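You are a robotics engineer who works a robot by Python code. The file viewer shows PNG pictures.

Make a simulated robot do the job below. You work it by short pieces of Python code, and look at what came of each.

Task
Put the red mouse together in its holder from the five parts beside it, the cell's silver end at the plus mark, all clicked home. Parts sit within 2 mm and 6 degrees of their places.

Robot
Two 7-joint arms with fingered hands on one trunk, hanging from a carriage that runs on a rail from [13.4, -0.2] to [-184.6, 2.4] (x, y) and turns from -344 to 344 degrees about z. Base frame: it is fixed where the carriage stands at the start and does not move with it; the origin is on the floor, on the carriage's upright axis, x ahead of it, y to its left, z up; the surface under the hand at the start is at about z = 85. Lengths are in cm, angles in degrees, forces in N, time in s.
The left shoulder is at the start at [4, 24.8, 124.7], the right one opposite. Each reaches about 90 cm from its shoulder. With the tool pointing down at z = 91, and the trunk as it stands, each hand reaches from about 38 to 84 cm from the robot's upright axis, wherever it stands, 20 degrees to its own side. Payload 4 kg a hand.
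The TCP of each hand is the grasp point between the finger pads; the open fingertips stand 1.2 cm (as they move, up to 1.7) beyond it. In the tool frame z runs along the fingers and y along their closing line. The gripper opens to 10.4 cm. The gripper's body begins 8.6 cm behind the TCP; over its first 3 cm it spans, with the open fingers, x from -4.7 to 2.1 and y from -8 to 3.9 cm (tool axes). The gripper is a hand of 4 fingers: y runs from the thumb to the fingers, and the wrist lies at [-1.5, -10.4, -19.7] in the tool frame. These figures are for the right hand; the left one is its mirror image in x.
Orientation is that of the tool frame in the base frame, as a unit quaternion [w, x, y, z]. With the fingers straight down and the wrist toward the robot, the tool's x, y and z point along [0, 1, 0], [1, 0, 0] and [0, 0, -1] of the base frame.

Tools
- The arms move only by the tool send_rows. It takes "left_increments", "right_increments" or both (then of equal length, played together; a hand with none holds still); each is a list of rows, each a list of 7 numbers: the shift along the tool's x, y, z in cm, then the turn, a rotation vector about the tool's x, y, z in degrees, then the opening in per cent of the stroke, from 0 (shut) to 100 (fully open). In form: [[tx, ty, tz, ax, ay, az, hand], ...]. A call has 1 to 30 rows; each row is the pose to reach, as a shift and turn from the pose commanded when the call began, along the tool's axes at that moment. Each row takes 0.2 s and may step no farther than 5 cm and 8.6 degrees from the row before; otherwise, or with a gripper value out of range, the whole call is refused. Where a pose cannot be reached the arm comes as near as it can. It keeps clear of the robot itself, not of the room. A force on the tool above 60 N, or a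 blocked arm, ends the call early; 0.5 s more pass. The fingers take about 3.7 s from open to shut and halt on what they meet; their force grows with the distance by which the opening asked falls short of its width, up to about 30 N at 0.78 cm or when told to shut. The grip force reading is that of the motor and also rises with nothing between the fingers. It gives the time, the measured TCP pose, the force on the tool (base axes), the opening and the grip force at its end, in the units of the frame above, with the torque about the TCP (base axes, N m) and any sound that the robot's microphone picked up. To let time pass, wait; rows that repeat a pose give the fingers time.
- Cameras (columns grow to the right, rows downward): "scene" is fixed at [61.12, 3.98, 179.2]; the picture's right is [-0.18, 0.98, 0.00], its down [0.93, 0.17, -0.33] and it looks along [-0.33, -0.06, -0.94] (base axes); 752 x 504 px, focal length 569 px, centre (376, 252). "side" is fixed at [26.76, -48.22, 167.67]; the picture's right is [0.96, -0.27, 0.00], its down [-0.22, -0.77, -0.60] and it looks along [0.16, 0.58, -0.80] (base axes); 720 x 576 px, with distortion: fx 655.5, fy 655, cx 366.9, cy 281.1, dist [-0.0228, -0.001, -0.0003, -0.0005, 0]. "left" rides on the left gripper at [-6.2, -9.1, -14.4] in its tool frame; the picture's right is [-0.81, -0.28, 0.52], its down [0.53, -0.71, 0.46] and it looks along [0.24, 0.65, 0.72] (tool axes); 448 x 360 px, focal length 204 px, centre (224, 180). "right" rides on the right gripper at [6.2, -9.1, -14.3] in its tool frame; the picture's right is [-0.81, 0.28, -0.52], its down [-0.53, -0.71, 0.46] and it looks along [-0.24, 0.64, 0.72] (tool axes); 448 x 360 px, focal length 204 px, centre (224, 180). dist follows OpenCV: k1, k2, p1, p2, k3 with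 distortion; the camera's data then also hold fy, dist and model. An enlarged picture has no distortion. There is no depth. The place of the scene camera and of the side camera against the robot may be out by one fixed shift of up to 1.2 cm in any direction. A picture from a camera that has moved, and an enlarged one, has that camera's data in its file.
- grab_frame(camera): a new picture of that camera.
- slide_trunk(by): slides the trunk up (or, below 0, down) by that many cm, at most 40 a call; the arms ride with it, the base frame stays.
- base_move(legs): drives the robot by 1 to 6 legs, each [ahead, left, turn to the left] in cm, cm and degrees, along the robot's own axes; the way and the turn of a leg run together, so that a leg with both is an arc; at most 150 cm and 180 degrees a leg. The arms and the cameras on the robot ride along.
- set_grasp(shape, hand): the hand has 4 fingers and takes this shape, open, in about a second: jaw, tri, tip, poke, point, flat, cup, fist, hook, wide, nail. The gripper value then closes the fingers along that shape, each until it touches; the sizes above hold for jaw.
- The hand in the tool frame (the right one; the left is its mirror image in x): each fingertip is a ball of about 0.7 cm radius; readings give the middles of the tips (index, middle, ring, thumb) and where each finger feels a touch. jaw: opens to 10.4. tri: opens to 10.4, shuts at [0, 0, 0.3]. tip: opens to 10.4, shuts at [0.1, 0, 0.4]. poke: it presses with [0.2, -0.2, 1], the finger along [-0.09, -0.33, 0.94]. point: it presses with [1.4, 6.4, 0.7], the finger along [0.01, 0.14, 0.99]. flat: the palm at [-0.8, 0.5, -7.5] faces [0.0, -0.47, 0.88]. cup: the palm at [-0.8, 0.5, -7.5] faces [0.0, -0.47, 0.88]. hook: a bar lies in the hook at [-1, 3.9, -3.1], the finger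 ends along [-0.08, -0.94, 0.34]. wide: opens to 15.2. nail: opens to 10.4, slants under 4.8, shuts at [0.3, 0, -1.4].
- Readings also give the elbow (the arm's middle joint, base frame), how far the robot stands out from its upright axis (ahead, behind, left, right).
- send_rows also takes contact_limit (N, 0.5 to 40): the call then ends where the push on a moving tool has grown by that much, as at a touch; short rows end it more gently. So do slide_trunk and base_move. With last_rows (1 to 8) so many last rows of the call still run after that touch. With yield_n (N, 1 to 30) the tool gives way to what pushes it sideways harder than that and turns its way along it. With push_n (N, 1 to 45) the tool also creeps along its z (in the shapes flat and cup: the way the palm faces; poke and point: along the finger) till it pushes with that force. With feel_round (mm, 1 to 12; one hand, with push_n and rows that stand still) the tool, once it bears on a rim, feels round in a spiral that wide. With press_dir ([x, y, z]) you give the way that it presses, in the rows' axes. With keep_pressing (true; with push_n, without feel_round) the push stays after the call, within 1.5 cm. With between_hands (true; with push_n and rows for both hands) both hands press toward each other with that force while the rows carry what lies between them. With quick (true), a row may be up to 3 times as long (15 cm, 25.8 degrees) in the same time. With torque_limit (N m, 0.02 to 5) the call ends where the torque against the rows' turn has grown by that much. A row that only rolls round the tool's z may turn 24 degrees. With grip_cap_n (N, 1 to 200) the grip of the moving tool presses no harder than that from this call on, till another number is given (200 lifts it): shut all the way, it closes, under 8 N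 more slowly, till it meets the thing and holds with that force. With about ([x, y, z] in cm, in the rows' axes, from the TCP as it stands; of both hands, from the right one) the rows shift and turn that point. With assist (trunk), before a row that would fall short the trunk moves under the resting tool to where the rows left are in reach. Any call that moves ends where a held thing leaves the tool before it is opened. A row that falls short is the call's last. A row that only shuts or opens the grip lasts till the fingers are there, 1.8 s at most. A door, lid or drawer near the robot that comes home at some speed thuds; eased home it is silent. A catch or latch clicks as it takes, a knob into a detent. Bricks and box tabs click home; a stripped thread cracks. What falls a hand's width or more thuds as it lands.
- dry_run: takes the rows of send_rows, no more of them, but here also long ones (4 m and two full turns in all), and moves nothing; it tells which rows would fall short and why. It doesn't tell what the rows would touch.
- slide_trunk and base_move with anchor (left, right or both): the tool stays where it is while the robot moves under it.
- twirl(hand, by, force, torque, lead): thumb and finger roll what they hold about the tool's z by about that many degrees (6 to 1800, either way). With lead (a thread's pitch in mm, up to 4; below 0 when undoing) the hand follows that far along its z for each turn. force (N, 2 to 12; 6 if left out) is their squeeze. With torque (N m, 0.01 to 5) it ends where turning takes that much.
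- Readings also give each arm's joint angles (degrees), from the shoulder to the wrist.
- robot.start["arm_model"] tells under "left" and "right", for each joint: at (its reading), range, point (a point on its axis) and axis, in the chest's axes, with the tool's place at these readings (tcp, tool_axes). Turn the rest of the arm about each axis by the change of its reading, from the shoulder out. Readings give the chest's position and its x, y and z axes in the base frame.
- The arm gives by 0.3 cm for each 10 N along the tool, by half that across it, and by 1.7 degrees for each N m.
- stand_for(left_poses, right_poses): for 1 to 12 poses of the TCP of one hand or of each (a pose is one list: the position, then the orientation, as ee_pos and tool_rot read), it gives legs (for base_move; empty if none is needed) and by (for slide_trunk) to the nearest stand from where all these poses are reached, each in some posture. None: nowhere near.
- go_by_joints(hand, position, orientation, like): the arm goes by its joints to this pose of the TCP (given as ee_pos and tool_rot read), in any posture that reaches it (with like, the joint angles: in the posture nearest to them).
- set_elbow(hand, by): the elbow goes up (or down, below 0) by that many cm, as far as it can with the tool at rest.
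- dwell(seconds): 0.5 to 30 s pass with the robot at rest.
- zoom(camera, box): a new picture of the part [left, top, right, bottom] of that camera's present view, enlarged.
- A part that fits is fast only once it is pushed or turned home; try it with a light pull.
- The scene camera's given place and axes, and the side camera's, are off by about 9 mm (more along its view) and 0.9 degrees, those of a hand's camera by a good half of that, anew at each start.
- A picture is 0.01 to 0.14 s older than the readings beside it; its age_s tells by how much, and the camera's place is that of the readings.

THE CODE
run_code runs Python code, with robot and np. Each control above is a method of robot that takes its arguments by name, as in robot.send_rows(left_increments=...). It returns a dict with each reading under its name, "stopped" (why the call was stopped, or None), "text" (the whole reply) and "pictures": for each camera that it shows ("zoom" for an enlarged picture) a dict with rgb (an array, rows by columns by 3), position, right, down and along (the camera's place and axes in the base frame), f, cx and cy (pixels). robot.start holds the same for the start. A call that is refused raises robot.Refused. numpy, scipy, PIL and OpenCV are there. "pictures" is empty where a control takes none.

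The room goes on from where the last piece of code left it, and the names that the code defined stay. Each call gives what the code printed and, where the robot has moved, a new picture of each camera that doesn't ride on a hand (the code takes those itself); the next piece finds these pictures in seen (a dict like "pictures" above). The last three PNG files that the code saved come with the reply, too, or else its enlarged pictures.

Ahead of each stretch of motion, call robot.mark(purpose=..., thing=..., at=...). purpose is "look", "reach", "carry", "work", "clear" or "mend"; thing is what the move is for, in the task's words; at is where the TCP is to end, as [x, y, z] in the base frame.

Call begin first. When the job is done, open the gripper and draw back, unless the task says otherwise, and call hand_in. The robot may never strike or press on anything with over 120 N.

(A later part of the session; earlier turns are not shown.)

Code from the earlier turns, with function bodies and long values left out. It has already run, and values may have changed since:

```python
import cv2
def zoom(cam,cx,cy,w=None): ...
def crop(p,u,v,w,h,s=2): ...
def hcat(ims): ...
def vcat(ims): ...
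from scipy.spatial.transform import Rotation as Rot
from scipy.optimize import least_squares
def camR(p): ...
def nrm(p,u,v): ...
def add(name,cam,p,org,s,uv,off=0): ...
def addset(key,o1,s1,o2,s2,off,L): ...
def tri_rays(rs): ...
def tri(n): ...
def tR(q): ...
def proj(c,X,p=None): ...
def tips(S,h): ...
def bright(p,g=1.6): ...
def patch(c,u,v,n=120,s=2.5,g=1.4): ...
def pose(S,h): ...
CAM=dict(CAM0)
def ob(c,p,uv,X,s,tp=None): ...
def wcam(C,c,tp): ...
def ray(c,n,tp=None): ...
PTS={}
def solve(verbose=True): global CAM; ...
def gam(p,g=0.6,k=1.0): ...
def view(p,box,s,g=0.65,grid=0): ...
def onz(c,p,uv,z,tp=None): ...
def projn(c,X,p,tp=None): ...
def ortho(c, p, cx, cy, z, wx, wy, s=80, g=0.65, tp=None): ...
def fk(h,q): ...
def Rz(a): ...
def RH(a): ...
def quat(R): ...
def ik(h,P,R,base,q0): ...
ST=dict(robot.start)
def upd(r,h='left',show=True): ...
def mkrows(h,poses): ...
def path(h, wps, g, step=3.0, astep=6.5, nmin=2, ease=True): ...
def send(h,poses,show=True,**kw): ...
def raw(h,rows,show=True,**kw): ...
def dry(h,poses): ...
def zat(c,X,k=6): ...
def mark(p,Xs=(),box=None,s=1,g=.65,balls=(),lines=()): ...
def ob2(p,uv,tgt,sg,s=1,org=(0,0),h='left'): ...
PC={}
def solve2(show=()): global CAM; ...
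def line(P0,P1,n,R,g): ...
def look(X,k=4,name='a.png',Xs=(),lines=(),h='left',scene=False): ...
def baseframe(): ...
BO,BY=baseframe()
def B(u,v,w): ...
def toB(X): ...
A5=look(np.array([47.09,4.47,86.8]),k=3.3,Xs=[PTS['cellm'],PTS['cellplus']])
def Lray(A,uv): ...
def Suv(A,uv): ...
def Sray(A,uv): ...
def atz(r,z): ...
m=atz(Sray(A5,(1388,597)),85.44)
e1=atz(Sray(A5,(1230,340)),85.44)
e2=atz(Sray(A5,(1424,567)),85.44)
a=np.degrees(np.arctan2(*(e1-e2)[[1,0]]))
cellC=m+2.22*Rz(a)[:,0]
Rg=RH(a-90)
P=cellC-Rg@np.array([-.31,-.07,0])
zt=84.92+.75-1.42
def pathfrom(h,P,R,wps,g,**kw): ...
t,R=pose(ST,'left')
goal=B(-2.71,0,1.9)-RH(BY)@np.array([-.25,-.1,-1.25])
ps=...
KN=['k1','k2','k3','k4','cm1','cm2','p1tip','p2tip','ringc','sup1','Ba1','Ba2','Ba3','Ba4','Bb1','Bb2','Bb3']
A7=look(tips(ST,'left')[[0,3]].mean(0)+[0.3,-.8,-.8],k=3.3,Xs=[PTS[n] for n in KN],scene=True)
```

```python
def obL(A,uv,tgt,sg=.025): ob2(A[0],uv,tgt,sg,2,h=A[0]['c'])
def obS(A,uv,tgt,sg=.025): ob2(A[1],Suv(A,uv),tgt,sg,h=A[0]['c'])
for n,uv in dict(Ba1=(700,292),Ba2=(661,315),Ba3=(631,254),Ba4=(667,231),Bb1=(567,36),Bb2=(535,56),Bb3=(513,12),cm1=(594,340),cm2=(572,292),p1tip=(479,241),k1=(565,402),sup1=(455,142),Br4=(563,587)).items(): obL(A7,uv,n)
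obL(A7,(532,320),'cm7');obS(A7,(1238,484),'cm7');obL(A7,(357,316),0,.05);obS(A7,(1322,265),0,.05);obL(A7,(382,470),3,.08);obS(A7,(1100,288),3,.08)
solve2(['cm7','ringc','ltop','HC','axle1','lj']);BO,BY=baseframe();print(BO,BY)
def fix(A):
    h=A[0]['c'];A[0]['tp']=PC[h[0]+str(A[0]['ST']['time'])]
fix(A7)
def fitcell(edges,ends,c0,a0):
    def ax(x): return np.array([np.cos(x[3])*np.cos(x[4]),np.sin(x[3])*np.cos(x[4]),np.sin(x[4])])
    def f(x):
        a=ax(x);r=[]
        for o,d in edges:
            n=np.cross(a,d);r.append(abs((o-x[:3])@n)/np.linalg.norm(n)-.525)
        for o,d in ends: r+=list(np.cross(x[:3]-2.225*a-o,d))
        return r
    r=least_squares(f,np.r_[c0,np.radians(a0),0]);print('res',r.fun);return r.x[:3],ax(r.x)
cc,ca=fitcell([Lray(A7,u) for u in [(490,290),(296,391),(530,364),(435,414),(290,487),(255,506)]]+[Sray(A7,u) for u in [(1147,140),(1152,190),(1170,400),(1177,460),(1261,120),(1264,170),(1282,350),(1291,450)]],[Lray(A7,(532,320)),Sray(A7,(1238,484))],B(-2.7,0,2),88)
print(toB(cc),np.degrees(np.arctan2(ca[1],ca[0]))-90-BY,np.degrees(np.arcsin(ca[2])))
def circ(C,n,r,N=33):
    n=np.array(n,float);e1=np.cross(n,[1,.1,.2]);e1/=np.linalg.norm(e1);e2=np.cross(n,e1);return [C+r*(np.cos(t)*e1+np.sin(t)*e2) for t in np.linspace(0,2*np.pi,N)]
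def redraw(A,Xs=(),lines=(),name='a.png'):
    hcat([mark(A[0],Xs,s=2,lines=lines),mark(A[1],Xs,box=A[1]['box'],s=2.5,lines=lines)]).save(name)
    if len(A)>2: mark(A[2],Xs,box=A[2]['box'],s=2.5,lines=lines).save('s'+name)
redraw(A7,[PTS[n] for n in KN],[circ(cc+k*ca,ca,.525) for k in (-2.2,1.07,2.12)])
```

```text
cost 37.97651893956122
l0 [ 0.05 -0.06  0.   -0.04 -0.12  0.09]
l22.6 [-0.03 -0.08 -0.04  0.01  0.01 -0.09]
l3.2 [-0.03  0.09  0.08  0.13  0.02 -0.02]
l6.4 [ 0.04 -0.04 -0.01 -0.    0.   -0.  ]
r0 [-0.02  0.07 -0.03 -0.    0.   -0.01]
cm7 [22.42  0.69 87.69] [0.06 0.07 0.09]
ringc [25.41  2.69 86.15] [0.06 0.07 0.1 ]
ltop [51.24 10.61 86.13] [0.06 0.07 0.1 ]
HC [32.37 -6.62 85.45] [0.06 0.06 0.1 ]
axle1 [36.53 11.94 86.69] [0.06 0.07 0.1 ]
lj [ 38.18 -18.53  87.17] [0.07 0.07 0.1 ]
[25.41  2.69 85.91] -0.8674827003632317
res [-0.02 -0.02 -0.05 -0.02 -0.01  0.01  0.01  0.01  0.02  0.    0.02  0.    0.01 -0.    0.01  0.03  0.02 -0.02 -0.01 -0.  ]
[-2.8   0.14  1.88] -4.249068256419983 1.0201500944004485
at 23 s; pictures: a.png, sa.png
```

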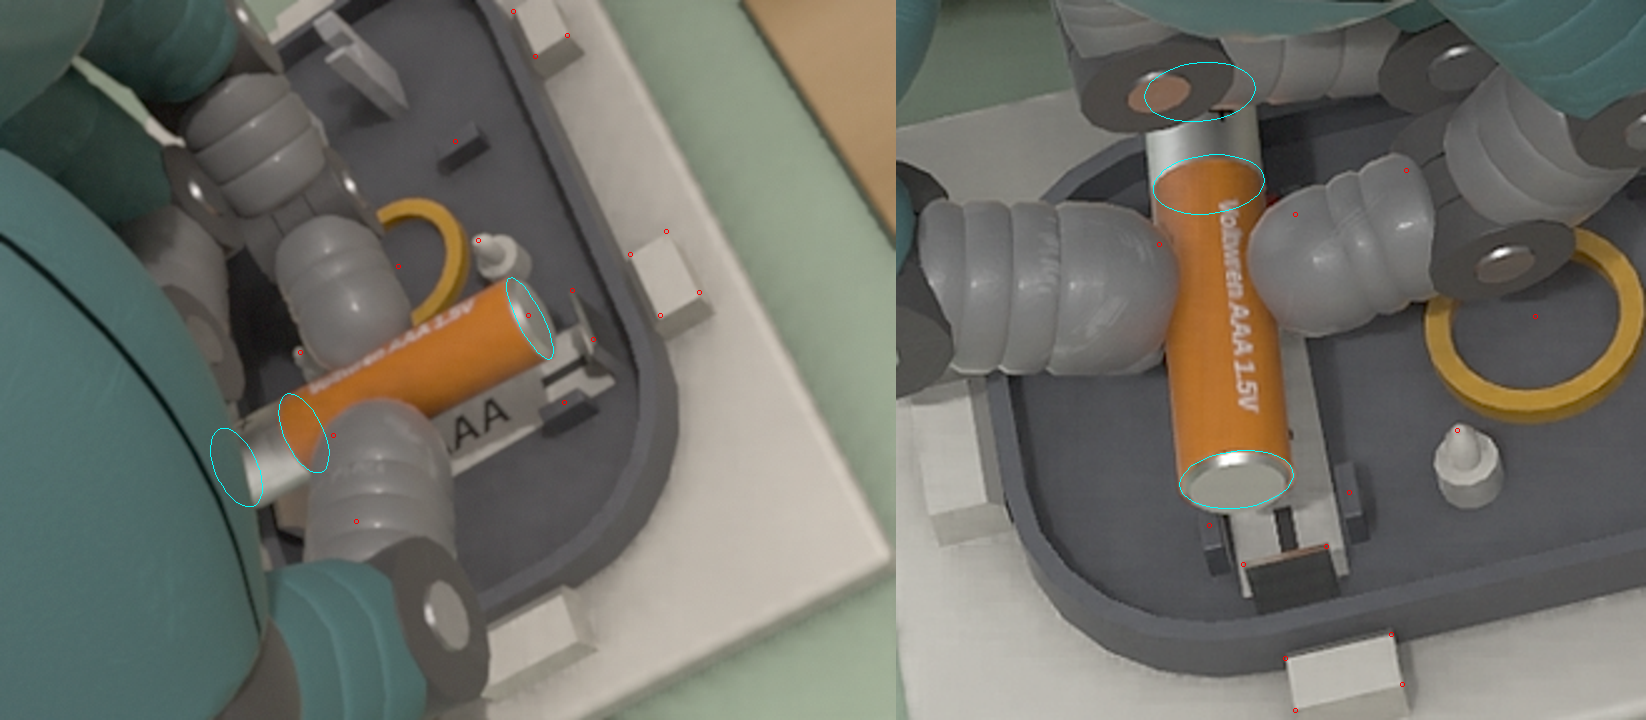

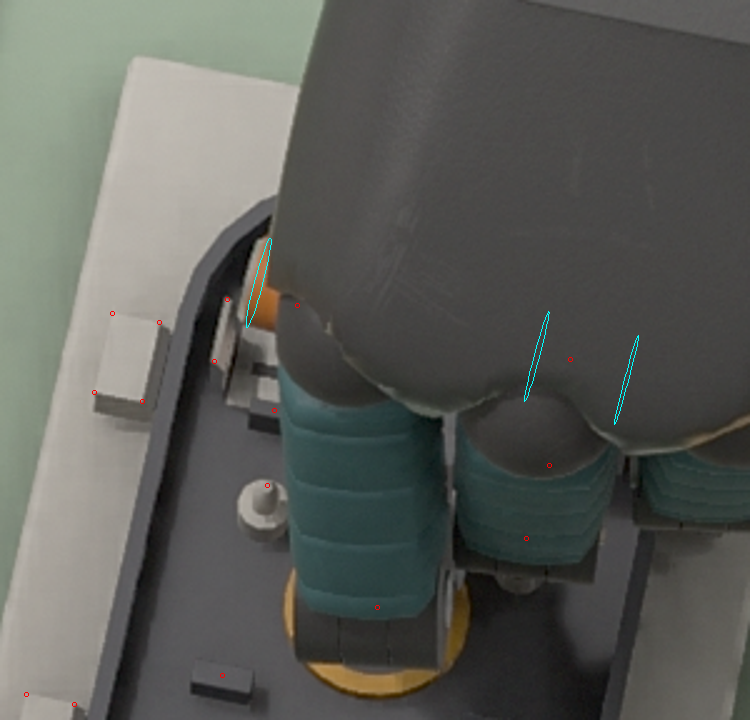

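```python
def relrows(tp,c,L):
    # L: list of (world shift of point c, world rotvec deg about c, grip)
    t,R=tp;rows=[]
    for d,w,g in L:
        M=Rot.from_rotvec(w,degrees=True).as_matrix();t2=c+np.array(d)+M@(t-c)
        rows.append(np.r_[R.T@(t2-t),R.T@np.array(w,float),g])
    return rows
d=B(-2.71,-.02,0.53)-cc;w=np.array([-1,0,4.25])
L=[(np.r_[d[:2]*.6,-.1],w*.6,0),(np.r_[d[:2],-.2],w,0)]+[(np.r_[d[:2],-z],w,0) for z in np.arange(.3,1.5,.09)]
r=raw('left',relrows(A7[0]['tp'],cc,L),contact_limit=2.5)
A8=look(B(-2.4,-.5,.5),k=3.3,Xs=[PTS[n] for n in KN],lines=[circ(B(-2.71,k-.02,.53),[0,1,0],.525) for k in (-2.2,1.07,2.12)],scene=True)
```

```text
time: 25.3
left_ee_pos: [22.77, 2.98, 85.73]
left_tool_rot: [0.006, 0.686, 0.728, -0.008]
left_ft_force: [0.5, 1.8, 0.4]
left_wrist_torque: [-0.02, 0.0, -0.01]
left_width: 0.61
left_grip_force: 5.5
left_shape: nail
left_fingertips: [[-0.42, 0.81, -1.51], [0.79, -0.29, -5.68], [2.55, -0.59, -6.27], [-0.4, -1.22, -1.62]]
left_touch: [[-0.38, 0.35, -1.46], -, -, [-0.42, -0.54, -1.4]]
left_joint angles: [18.7, 43.2, -50.1, 126.7, 5.7, -93.5, 79.5]
left_elbow: [4.68, 38.27, 101.18]
left joints allow a turn about the tool's z of: [260.0, -30.0]
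robot x, y, heading: [-24.17, 0.45, -19.7]
chest position: [-23.99, 0.32, 124.67]
stopped in row 11 (left hand): the force on the tool changed by as much as was asked; the commanded pose now lies on the row's line, as far along as the tool got
heading 3.4 zaxis [-0.   -0.02 -1.  ] tips [[23.61, 2.64, 87.25], [21.58, 2.54, 87.36]]
at 25 s; pictures: scene, side, a.png, sa.png
```

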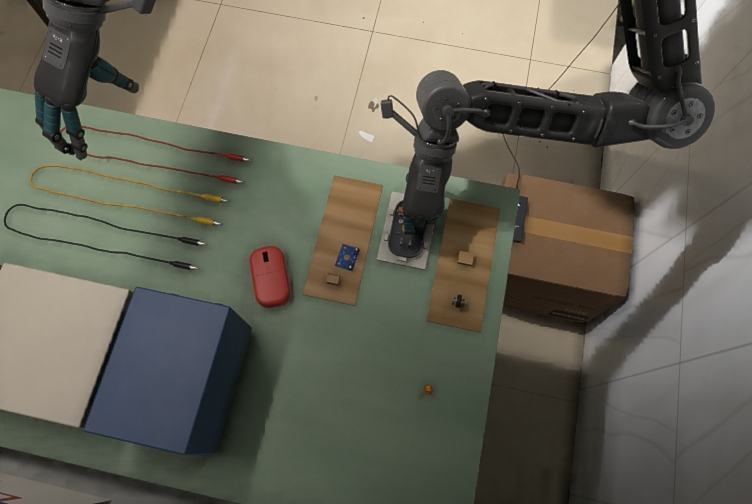

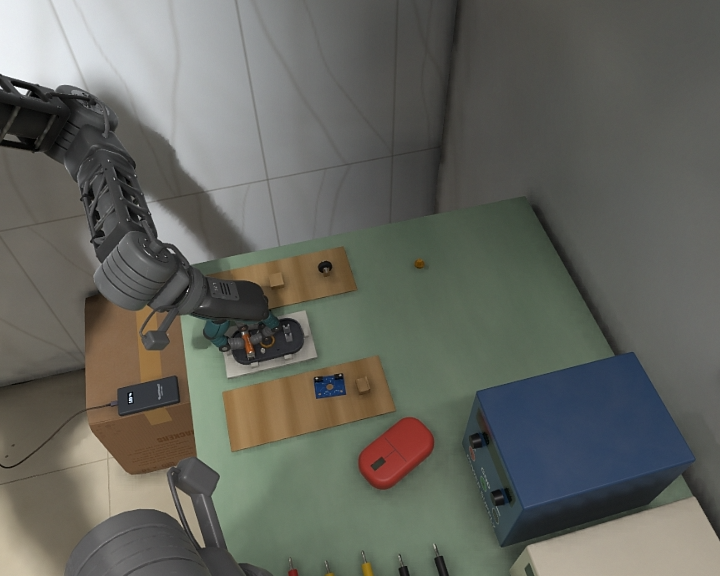

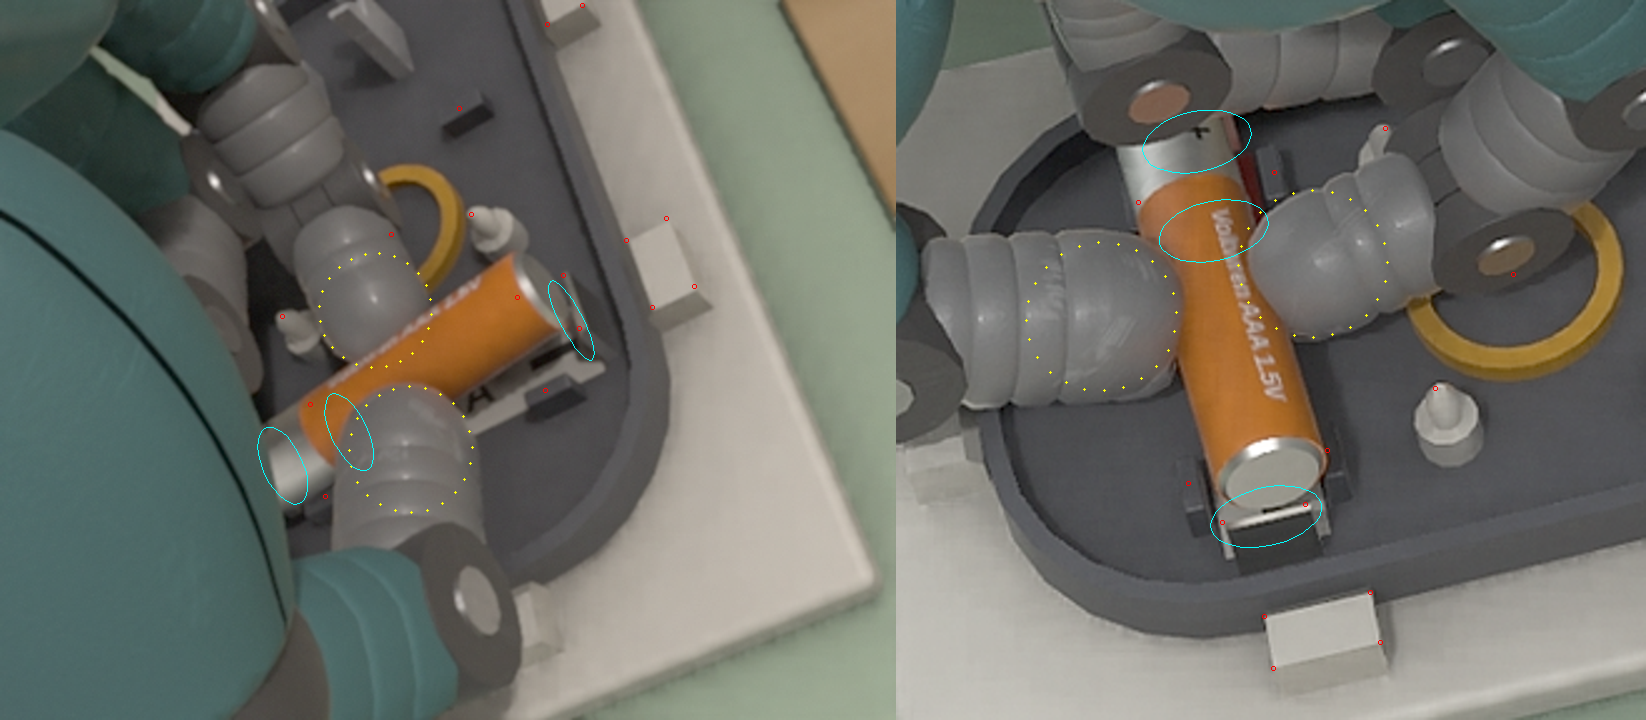

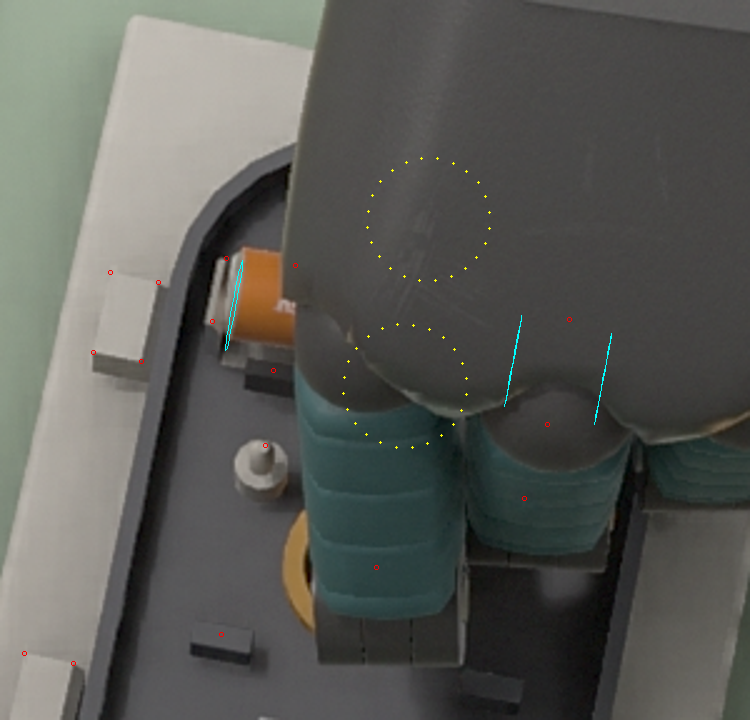

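```python
def pnp(A,obs,extra=()):
    p=A[0];h=p['c'];t,R=pose(p['ST'],h)
    rv=lambda v:cv2.Rodrigues(np.radians(v))[0]
    def f(x):
        o,M=wcam(CAM,h,(t+x[:3],rv(x[3:])@R));r=[x[:3]/.1,x[3:]/.15]
        for n,uv in obs.items():
            q=(PTS[n]-o)@M;r.append((q[:2]-nrm(p,uv[0]/2,uv[1]/2)*q[2])/.02)
        return np.concatenate(r)
    r=least_squares(f,np.zeros(6));print('pnp',r.x,np.abs(r.fun[6:]).max()*.02)
    p['tp']=(t+r.x[:3],rv(r.x[3:])@R)
pnp(A8,dict(Ba1=(700,289),Ba2=(660,310),Ba3=(634,243),Ba4=(672,220),Bb1=(588,5),Bb2=(556,25),p1tip=(479,214),p2tip=(289,317),k1=(553,391),sup1=(466,108),cm2=(570,274)))
cc,ca=fitcell([Lray(A8,u) for u in [(500,262),(312,392),(540,341),(455,396),(320,491),(290,511)]]+[Sray(A8,u) for u in [(1122,160),(1141,225),(1190,390),(1210,455),(1236,140),(1247,180),(1298,340),(1322,430)]],[Lray(A8,(544,290)),Sray(A8,(1273,479))],B(-2.7,0,1),92)
print(toB(cc),np.degrees(np.arctan2(ca[1],ca[0]))-90-BY,np.degrees(np.arcsin(ca[2])))
redraw(A8,[PTS[n] for n in KN],[circ(cc+k*ca,ca,.525) for k in (-2.2,1.07,2.12)])
```

```text
pnp [ 0.02  0.06  0.05 -0.02  0.01  0.13] 0.0237266739014923
res [ 0.01  0.01 -0.03 -0.04  0.01  0.01  0.02  0.02  0.01  0.    0.02  0.01  0.03  0.    0.03  0.03  0.03 -0.06  0.03  0.02]
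[-2.72  0.01  1.08] 5.083430889190657 -4.197280970556215
at 25 s; pictures: a.png, sa.png
```

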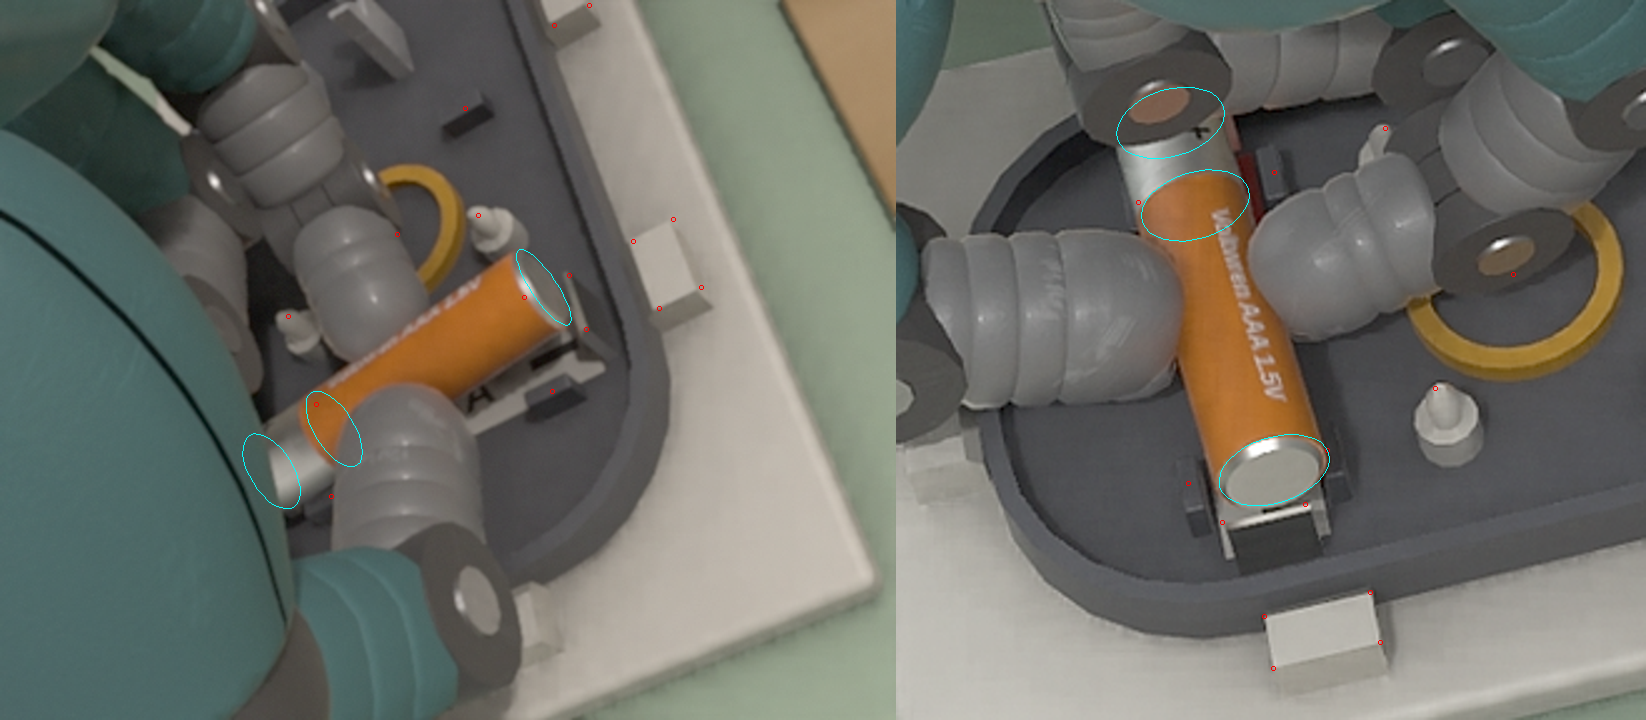

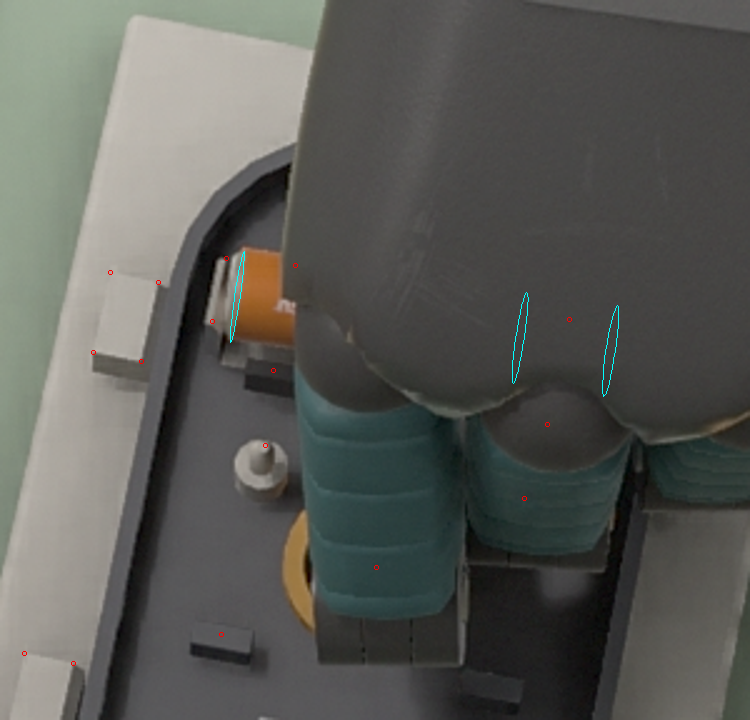

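```python
w=np.array([1,0,-3.8])
L=[(np.r_[0,0,0],w*.5,0),(np.r_[0,0,-.03],w,0)]+[(np.r_[0,0,-z],w,0) for z in np.arange(.09,.64,.06)]
r=raw('left',relrows(A8[0]['tp'],cc,L),contact_limit=4)
CL=lambda:[circ(B(-2.71,k-.02,.53),[0,1,0],.525) for k in (-2.2,1.07,2.12)]
A9=look(B(-2.4,-.5,.5),k=3.3,Xs=[PTS[n] for n in KN],lines=CL(),scene=True)
```

```text
time: 28.4
left_ee_pos: [22.81, 2.89, 85.48]
left_tool_rot: [0.0, 0.709, 0.705, -0.004]
left_ft_force: [-0.2, 1.8, 1.1]
left_wrist_torque: [-0.07, 0.0, 0.0]
left_width: 0.61
left_grip_force: 4.5
left_shape: nail
left_fingertips: [[-0.42, 0.81, -1.51], [0.79, -0.29, -5.68], [2.55, -0.59, -6.27], [-0.33, -1.18, -1.55]]
left_touch: [[-0.41, 0.42, -1.43], -, -, [-0.34, -0.76, -1.49]]
left_joint angles: [19.0, 44.0, -50.5, 126.6, 6.7, -91.3, 76.5]
left_elbow: [4.39, 38.69, 101.69]
left joints allow a turn about the tool's z of: [260.0, -30.0]
robot x, y, heading: [-24.17, 0.45, -19.7]
chest position: [-23.98, 0.34, 124.67]
stopped in row 12 (left hand): the force on the tool changed by as much as was asked; the commanded pose now lies on the row's line, as far along as the tool got
heading -0.33 zaxis [-0.01 -0.01 -1.  ] tips [[23.63, 2.47, 86.99], [21.64, 2.58, 87.04]]
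at 28 s; pictures: scene, side, a.png, sa.png
```

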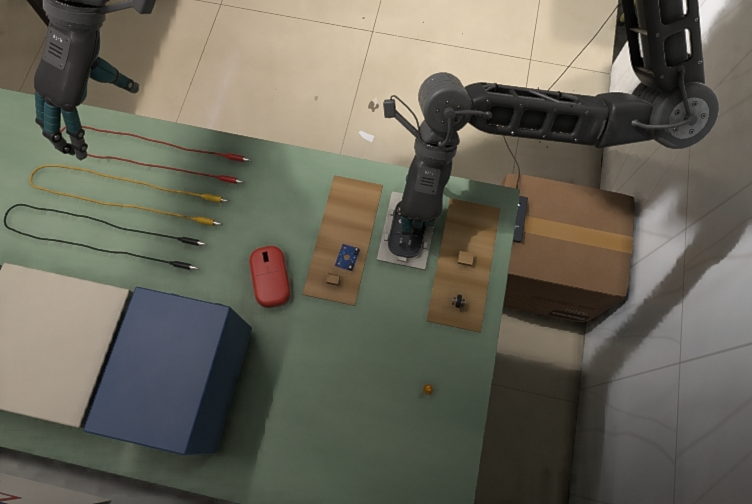

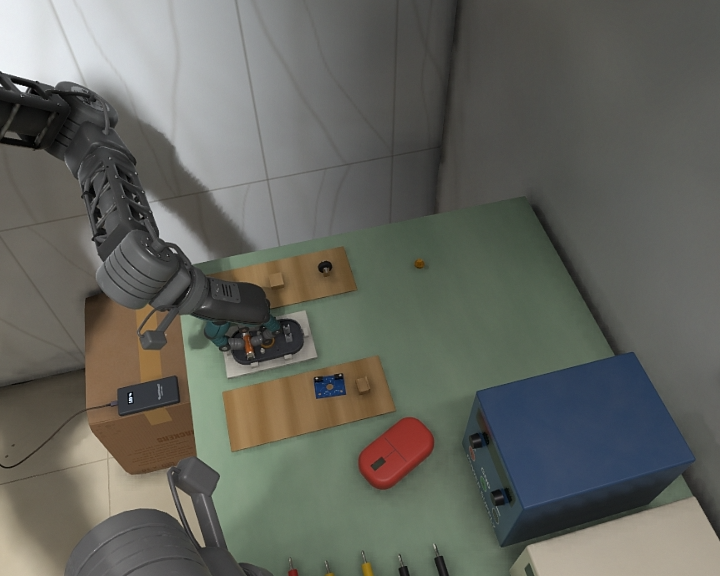

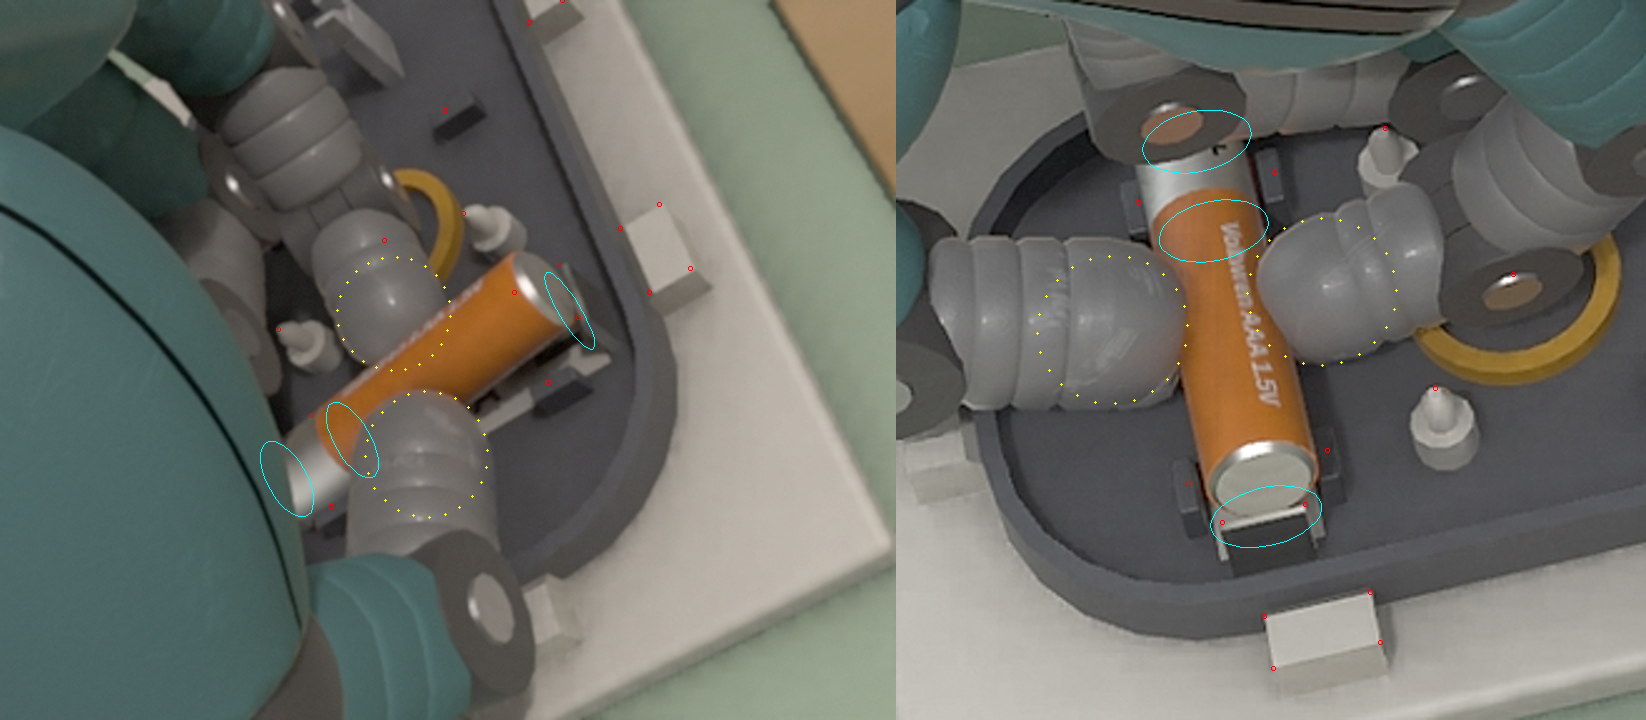

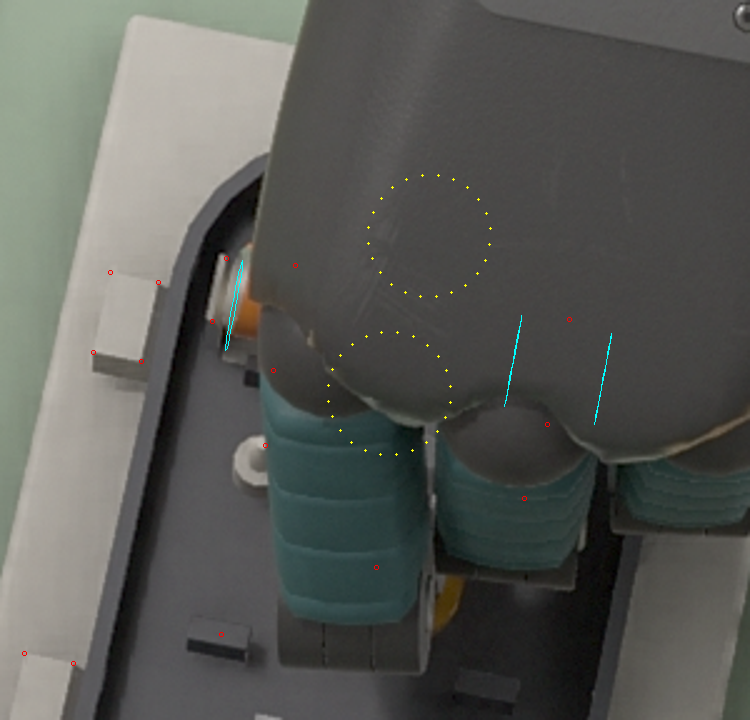

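```python
pnp(A9,dict(Ba1=(700,268),Ba2=(659,292),Ba3=(629,228),Ba4=(666,205),Bb2=(538,24),Br4=(553,576)))
cc,ca=fitcell([Lray(A9,u) for u in [(500,263),(325,402),(540,345),(465,401),(335,500),(305,521)]]+[Sray(A9,u) for u in [(1138,175),(1151,225),(1186,390),(1202,460),(1250,150),(1260,195),(1299,360),(1313,440)]],[Lray(A9,(547,289)),Sray(A9,(1263,484))],B(-2.7,0,1),92)
print(toB(cc),np.degrees(np.arctan2(ca[1],ca[0]))-90-BY,np.degrees(np.arcsin(ca[2])))
e=cc-2.225*ca;print('minus end',toB(e),'plus end',toB(cc+2.225*ca))
p=zat('left',e);q=A9[2];u,v=projn('scene',e,q).astype(int)
hcat([mark(p,s=2),view(q,(u-40,v-40,u+40,v+40),9)]).save('a.png')
```

```text
pnp [-0.02  0.07  0.12 -0.01 -0.03 -0.01] 0.020892398475398366
res [ 0.03 -0.01 -0.03 -0.02  0.01 -0.    0.03  0.    0.01  0.    0.01  0.01  0.03 -0.01  0.03  0.03  0.03 -0.06  0.02  0.01]
[-2.7   0.01  0.92] 1.911630693489704 -7.005259904539836
minus end [-2.63 -2.2   1.19] plus end [-2.78  2.22  0.65]
at 28 s; pictures: a.png
```

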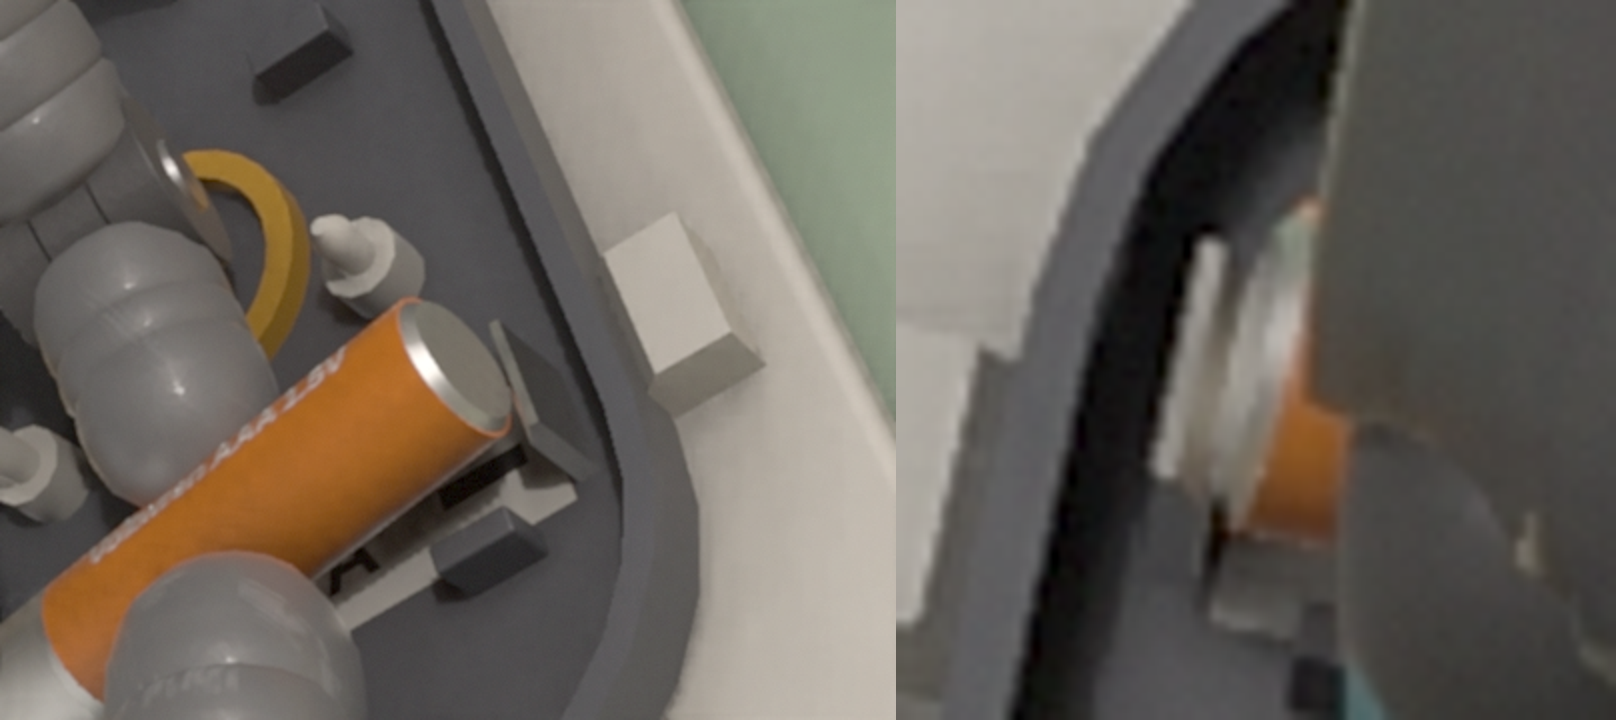

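```python
w=np.array([1,0,-1.0])
L=[(np.r_[0,.09,0],w,0)]+[(np.r_[0,.1,-z],w,0) for z in np.arange(.06,.55,.06)]
r=raw('left',relrows(A9[0]['tp'],cc,L),contact_limit=5)
A10=look(B(-2.4,-.5,.5),k=3.3,Xs=[PTS[n] for n in KN],lines=CL())
```

```text
time: 30.3
left_ee_pos: [23.02, 3.1, 85.37]
left_tool_rot: [-0.004, 0.716, 0.699, 0.004]
left_ft_force: [-0.6, 1.0, 2.6]
left_wrist_torque: [-0.01, 0.05, -0.01]
left_width: 0.6
left_grip_force: 4.8
left_shape: nail
left_fingertips: [[-0.42, 0.81, -1.51], [0.79, -0.29, -5.68], [2.55, -0.59, -6.27], [-0.34, -1.18, -1.52]]
left_touch: [[-0.41, 0.34, -1.42], -, -, [-0.33, -0.73, -1.46]]
left_joint angles: [19.3, 44.1, -50.9, 126.4, 6.5, -91.4, 75.3]
left_elbow: [4.72, 38.59, 101.63]
left joints allow a turn about the tool's z of: [260.0, -30.0]
robot x, y, heading: [-24.17, 0.45, -19.7]
chest position: [-23.98, 0.31, 124.67]
stopped in row 7 (left hand): the force on the tool changed by as much as was asked; the commanded pose now lies on the row's line, as far along as the tool got
heading -1.38 zaxis [ 0.    0.01 -1.  ] tips [[23.82, 2.64, 86.88], [21.83, 2.77, 86.89]]
at 30 s; pictures: scene, side, a.png
```

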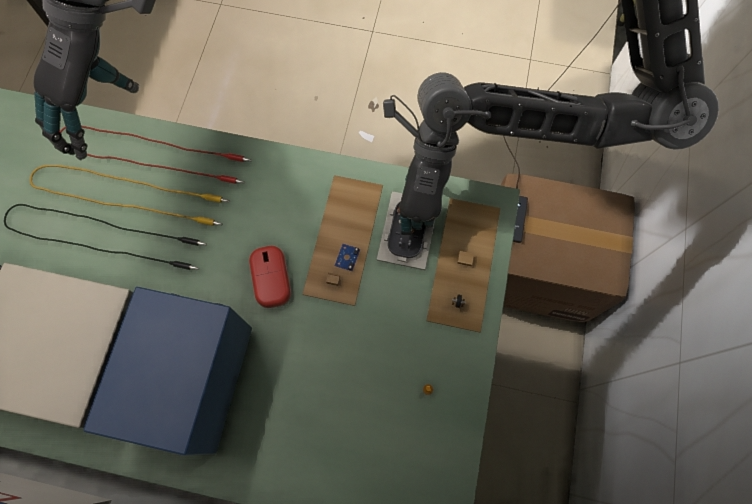

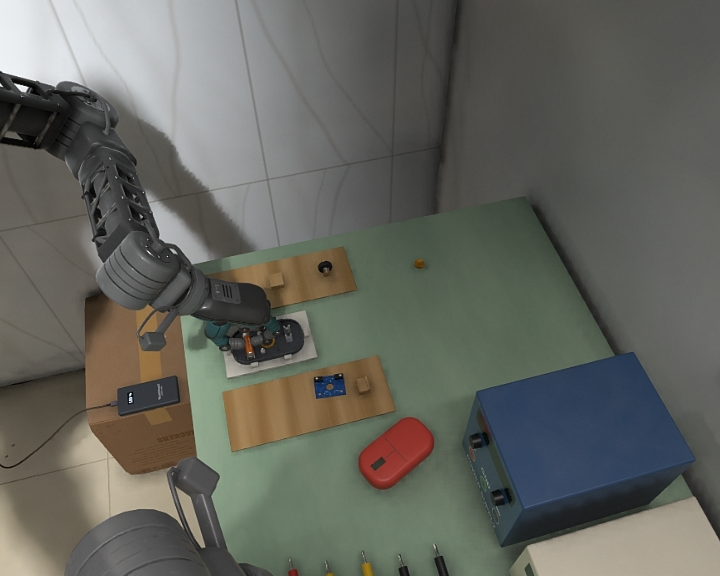

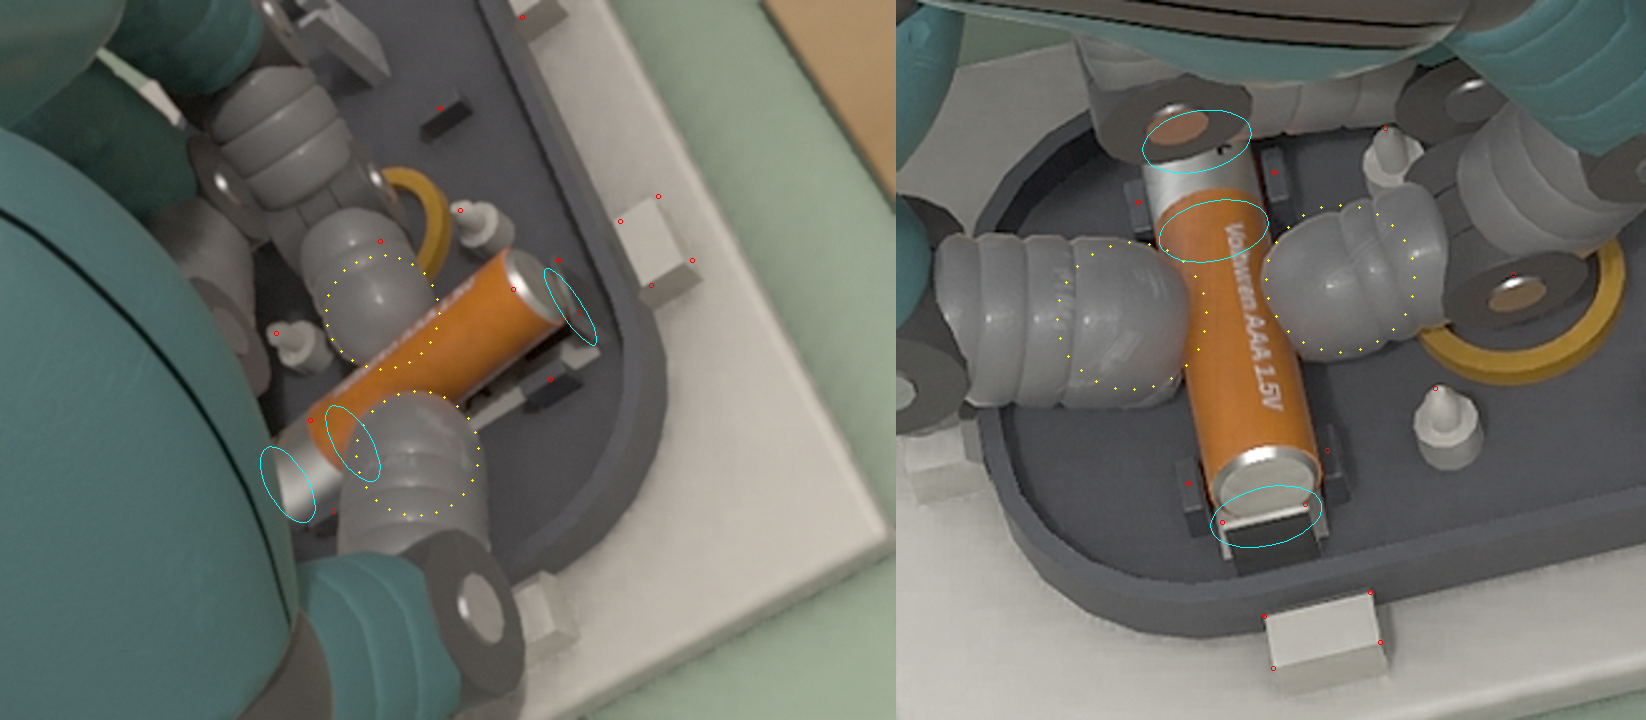

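```python
t,R=pose(ST,'left')
robot.mark(purpose='work',thing='cell',at=list(map(float,t-[0,0,.3])))
r=raw('left',[[0,0,0,0,0,0,0]]*5,push_n=9)
A11=look(B(-2.4,-.5,.5),k=3.3,Xs=[PTS[n] for n in KN],lines=CL())
```

```text
time: 31.6
left_ee_pos: [22.89, 3.01, 85.25]
left_tool_rot: [-0.003, 0.715, 0.699, 0.004]
left_ft_force: [-0.4, 2.2, 8.9]
left_mean force: [-0.19, 1.68, 6.43]
left_wrist_torque: [-0.04, 0.04, 0.02]
left_width: 0.65
left_grip_force: 5.0
left_shape: nail
left_fingertips: [[-0.42, 0.81, -1.51], [0.79, -0.29, -5.68], [2.55, -0.59, -6.27], [-0.34, -1.18, -1.52]]
left_touch: [[-0.39, 0.4, -1.44], -, -, [-0.28, -1.24, -1.3]]
left_joint angles: [19.1, 44.0, -51.0, 126.3, 6.2, -91.1, 75.4]
left_elbow: [4.27, 38.55, 101.86]
left joints allow a turn about the tool's z of: [260.0, -30.0]
robot x, y, heading: [-24.17, 0.45, -19.7]
chest position: [-23.96, 0.33, 124.68]
heading -1.3 zaxis [ 0.    0.01 -1.  ] tips [[23.69, 2.56, 86.76], [21.7, 2.68, 86.77]]
at 32 s; pictures: scene, side, a.png
```

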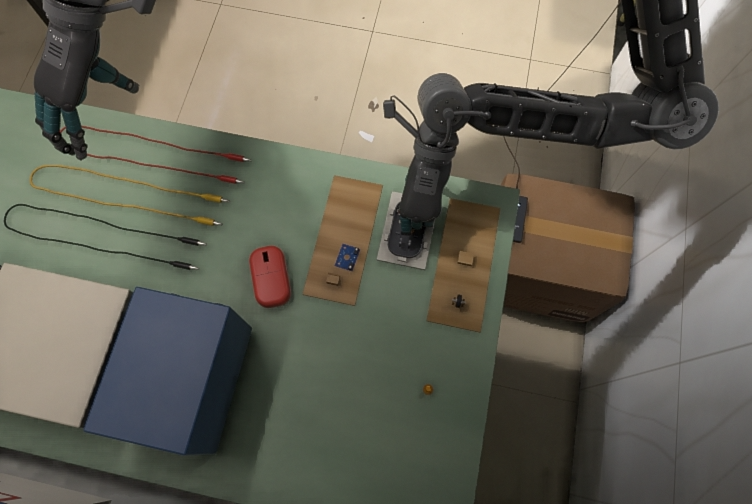

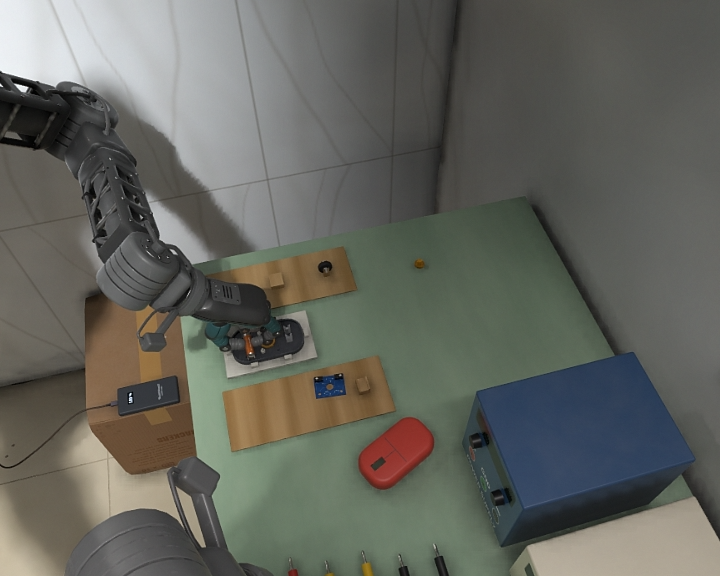

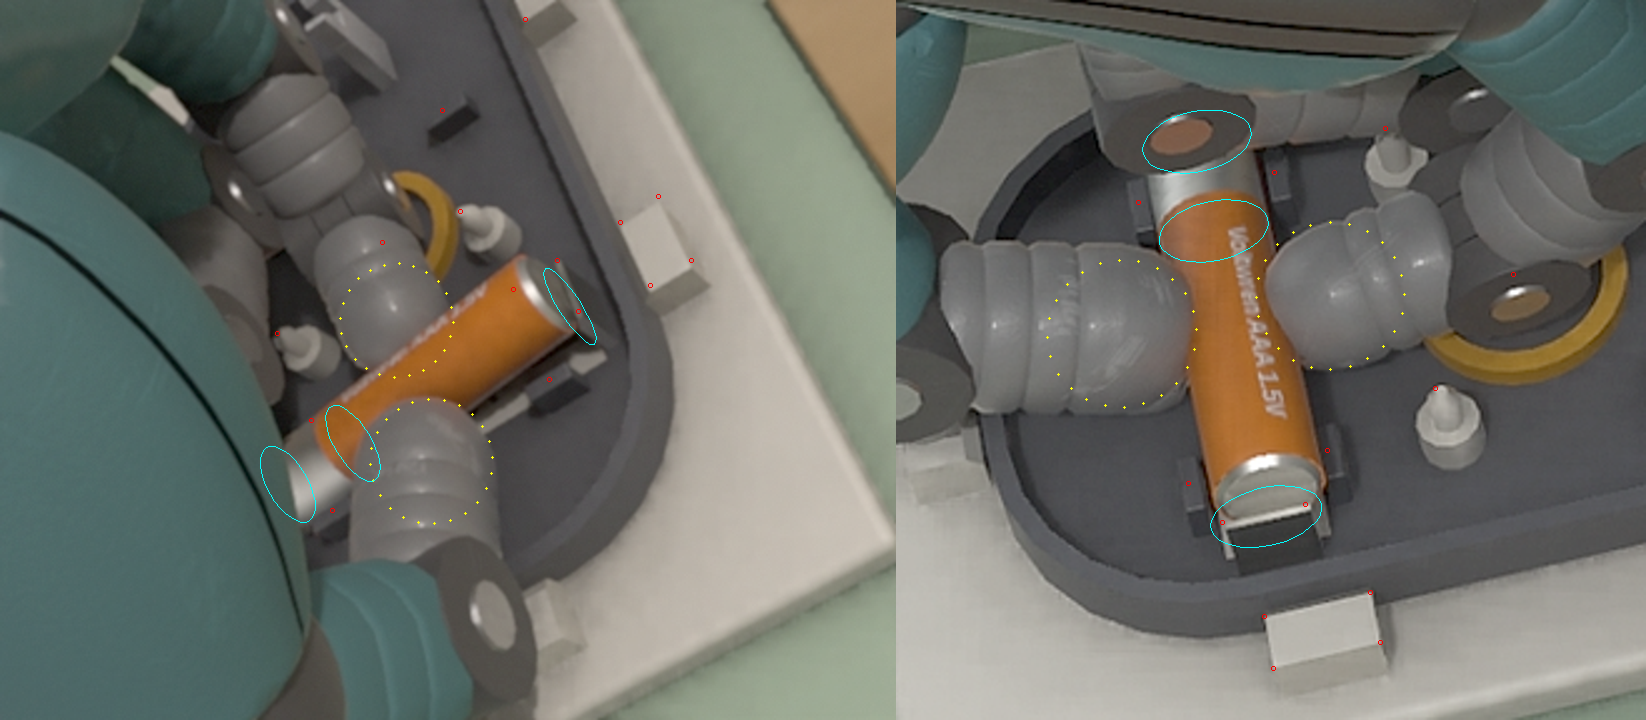

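```python
r=raw('left',[[0,0,-.25,0,0,0,0],[0,0,-.25,0,0,0,14],[0,0,-.9,0,0,0,14],[-.25,0,-1.6,0,0,0,14],[-.4,0,-1.7,0,0,0,0],[-.4,0,-1.7,0,0,0,0]])
A12=look(B(-2.4,-.5,.5),k=3.3,Xs=[PTS[n] for n in KN],lines=CL());print(toB(tips(ST,'left')[0]),toB(tips(ST,'left')[3]))
```

```text
time: 33.6
left_ee_pos: [22.82, 2.42, 86.57]
left_tool_rot: [-0.005, 0.715, 0.699, 0.004]
left_ft_force: [-0.7, -0.2, -0.1]
left_wrist_torque: [-0.02, -0.01, -0.02]
left_width: 0.0
left_grip_force: 1.7
left_shape: nail
left_fingertips: [[-0.42, 0.6, -1.34], [0.84, -0.38, -4.68], [2.42, -0.7, -5.5], [-0.2, -0.86, -1.51]]
left_joint angles: [20.3, 43.0, -50.5, 127.1, 7.0, -93.6, 74.6]
left_elbow: [4.82, 38.17, 101.63]
left joints allow a turn about the tool's z of: [260.0, -30.0]
robot x, y, heading: [-24.17, 0.45, -19.7]
chest position: [-24.0, 0.3, 124.67]
heading -1.3 zaxis [-0.    0.01 -1.  ] tips [[23.41, 1.97, 87.9], [21.96, 2.22, 88.08]]
[-1.99 -0.76  1.99] [-3.45 -0.53  2.17]
at 34 s; pictures: scene, side, a.png
```

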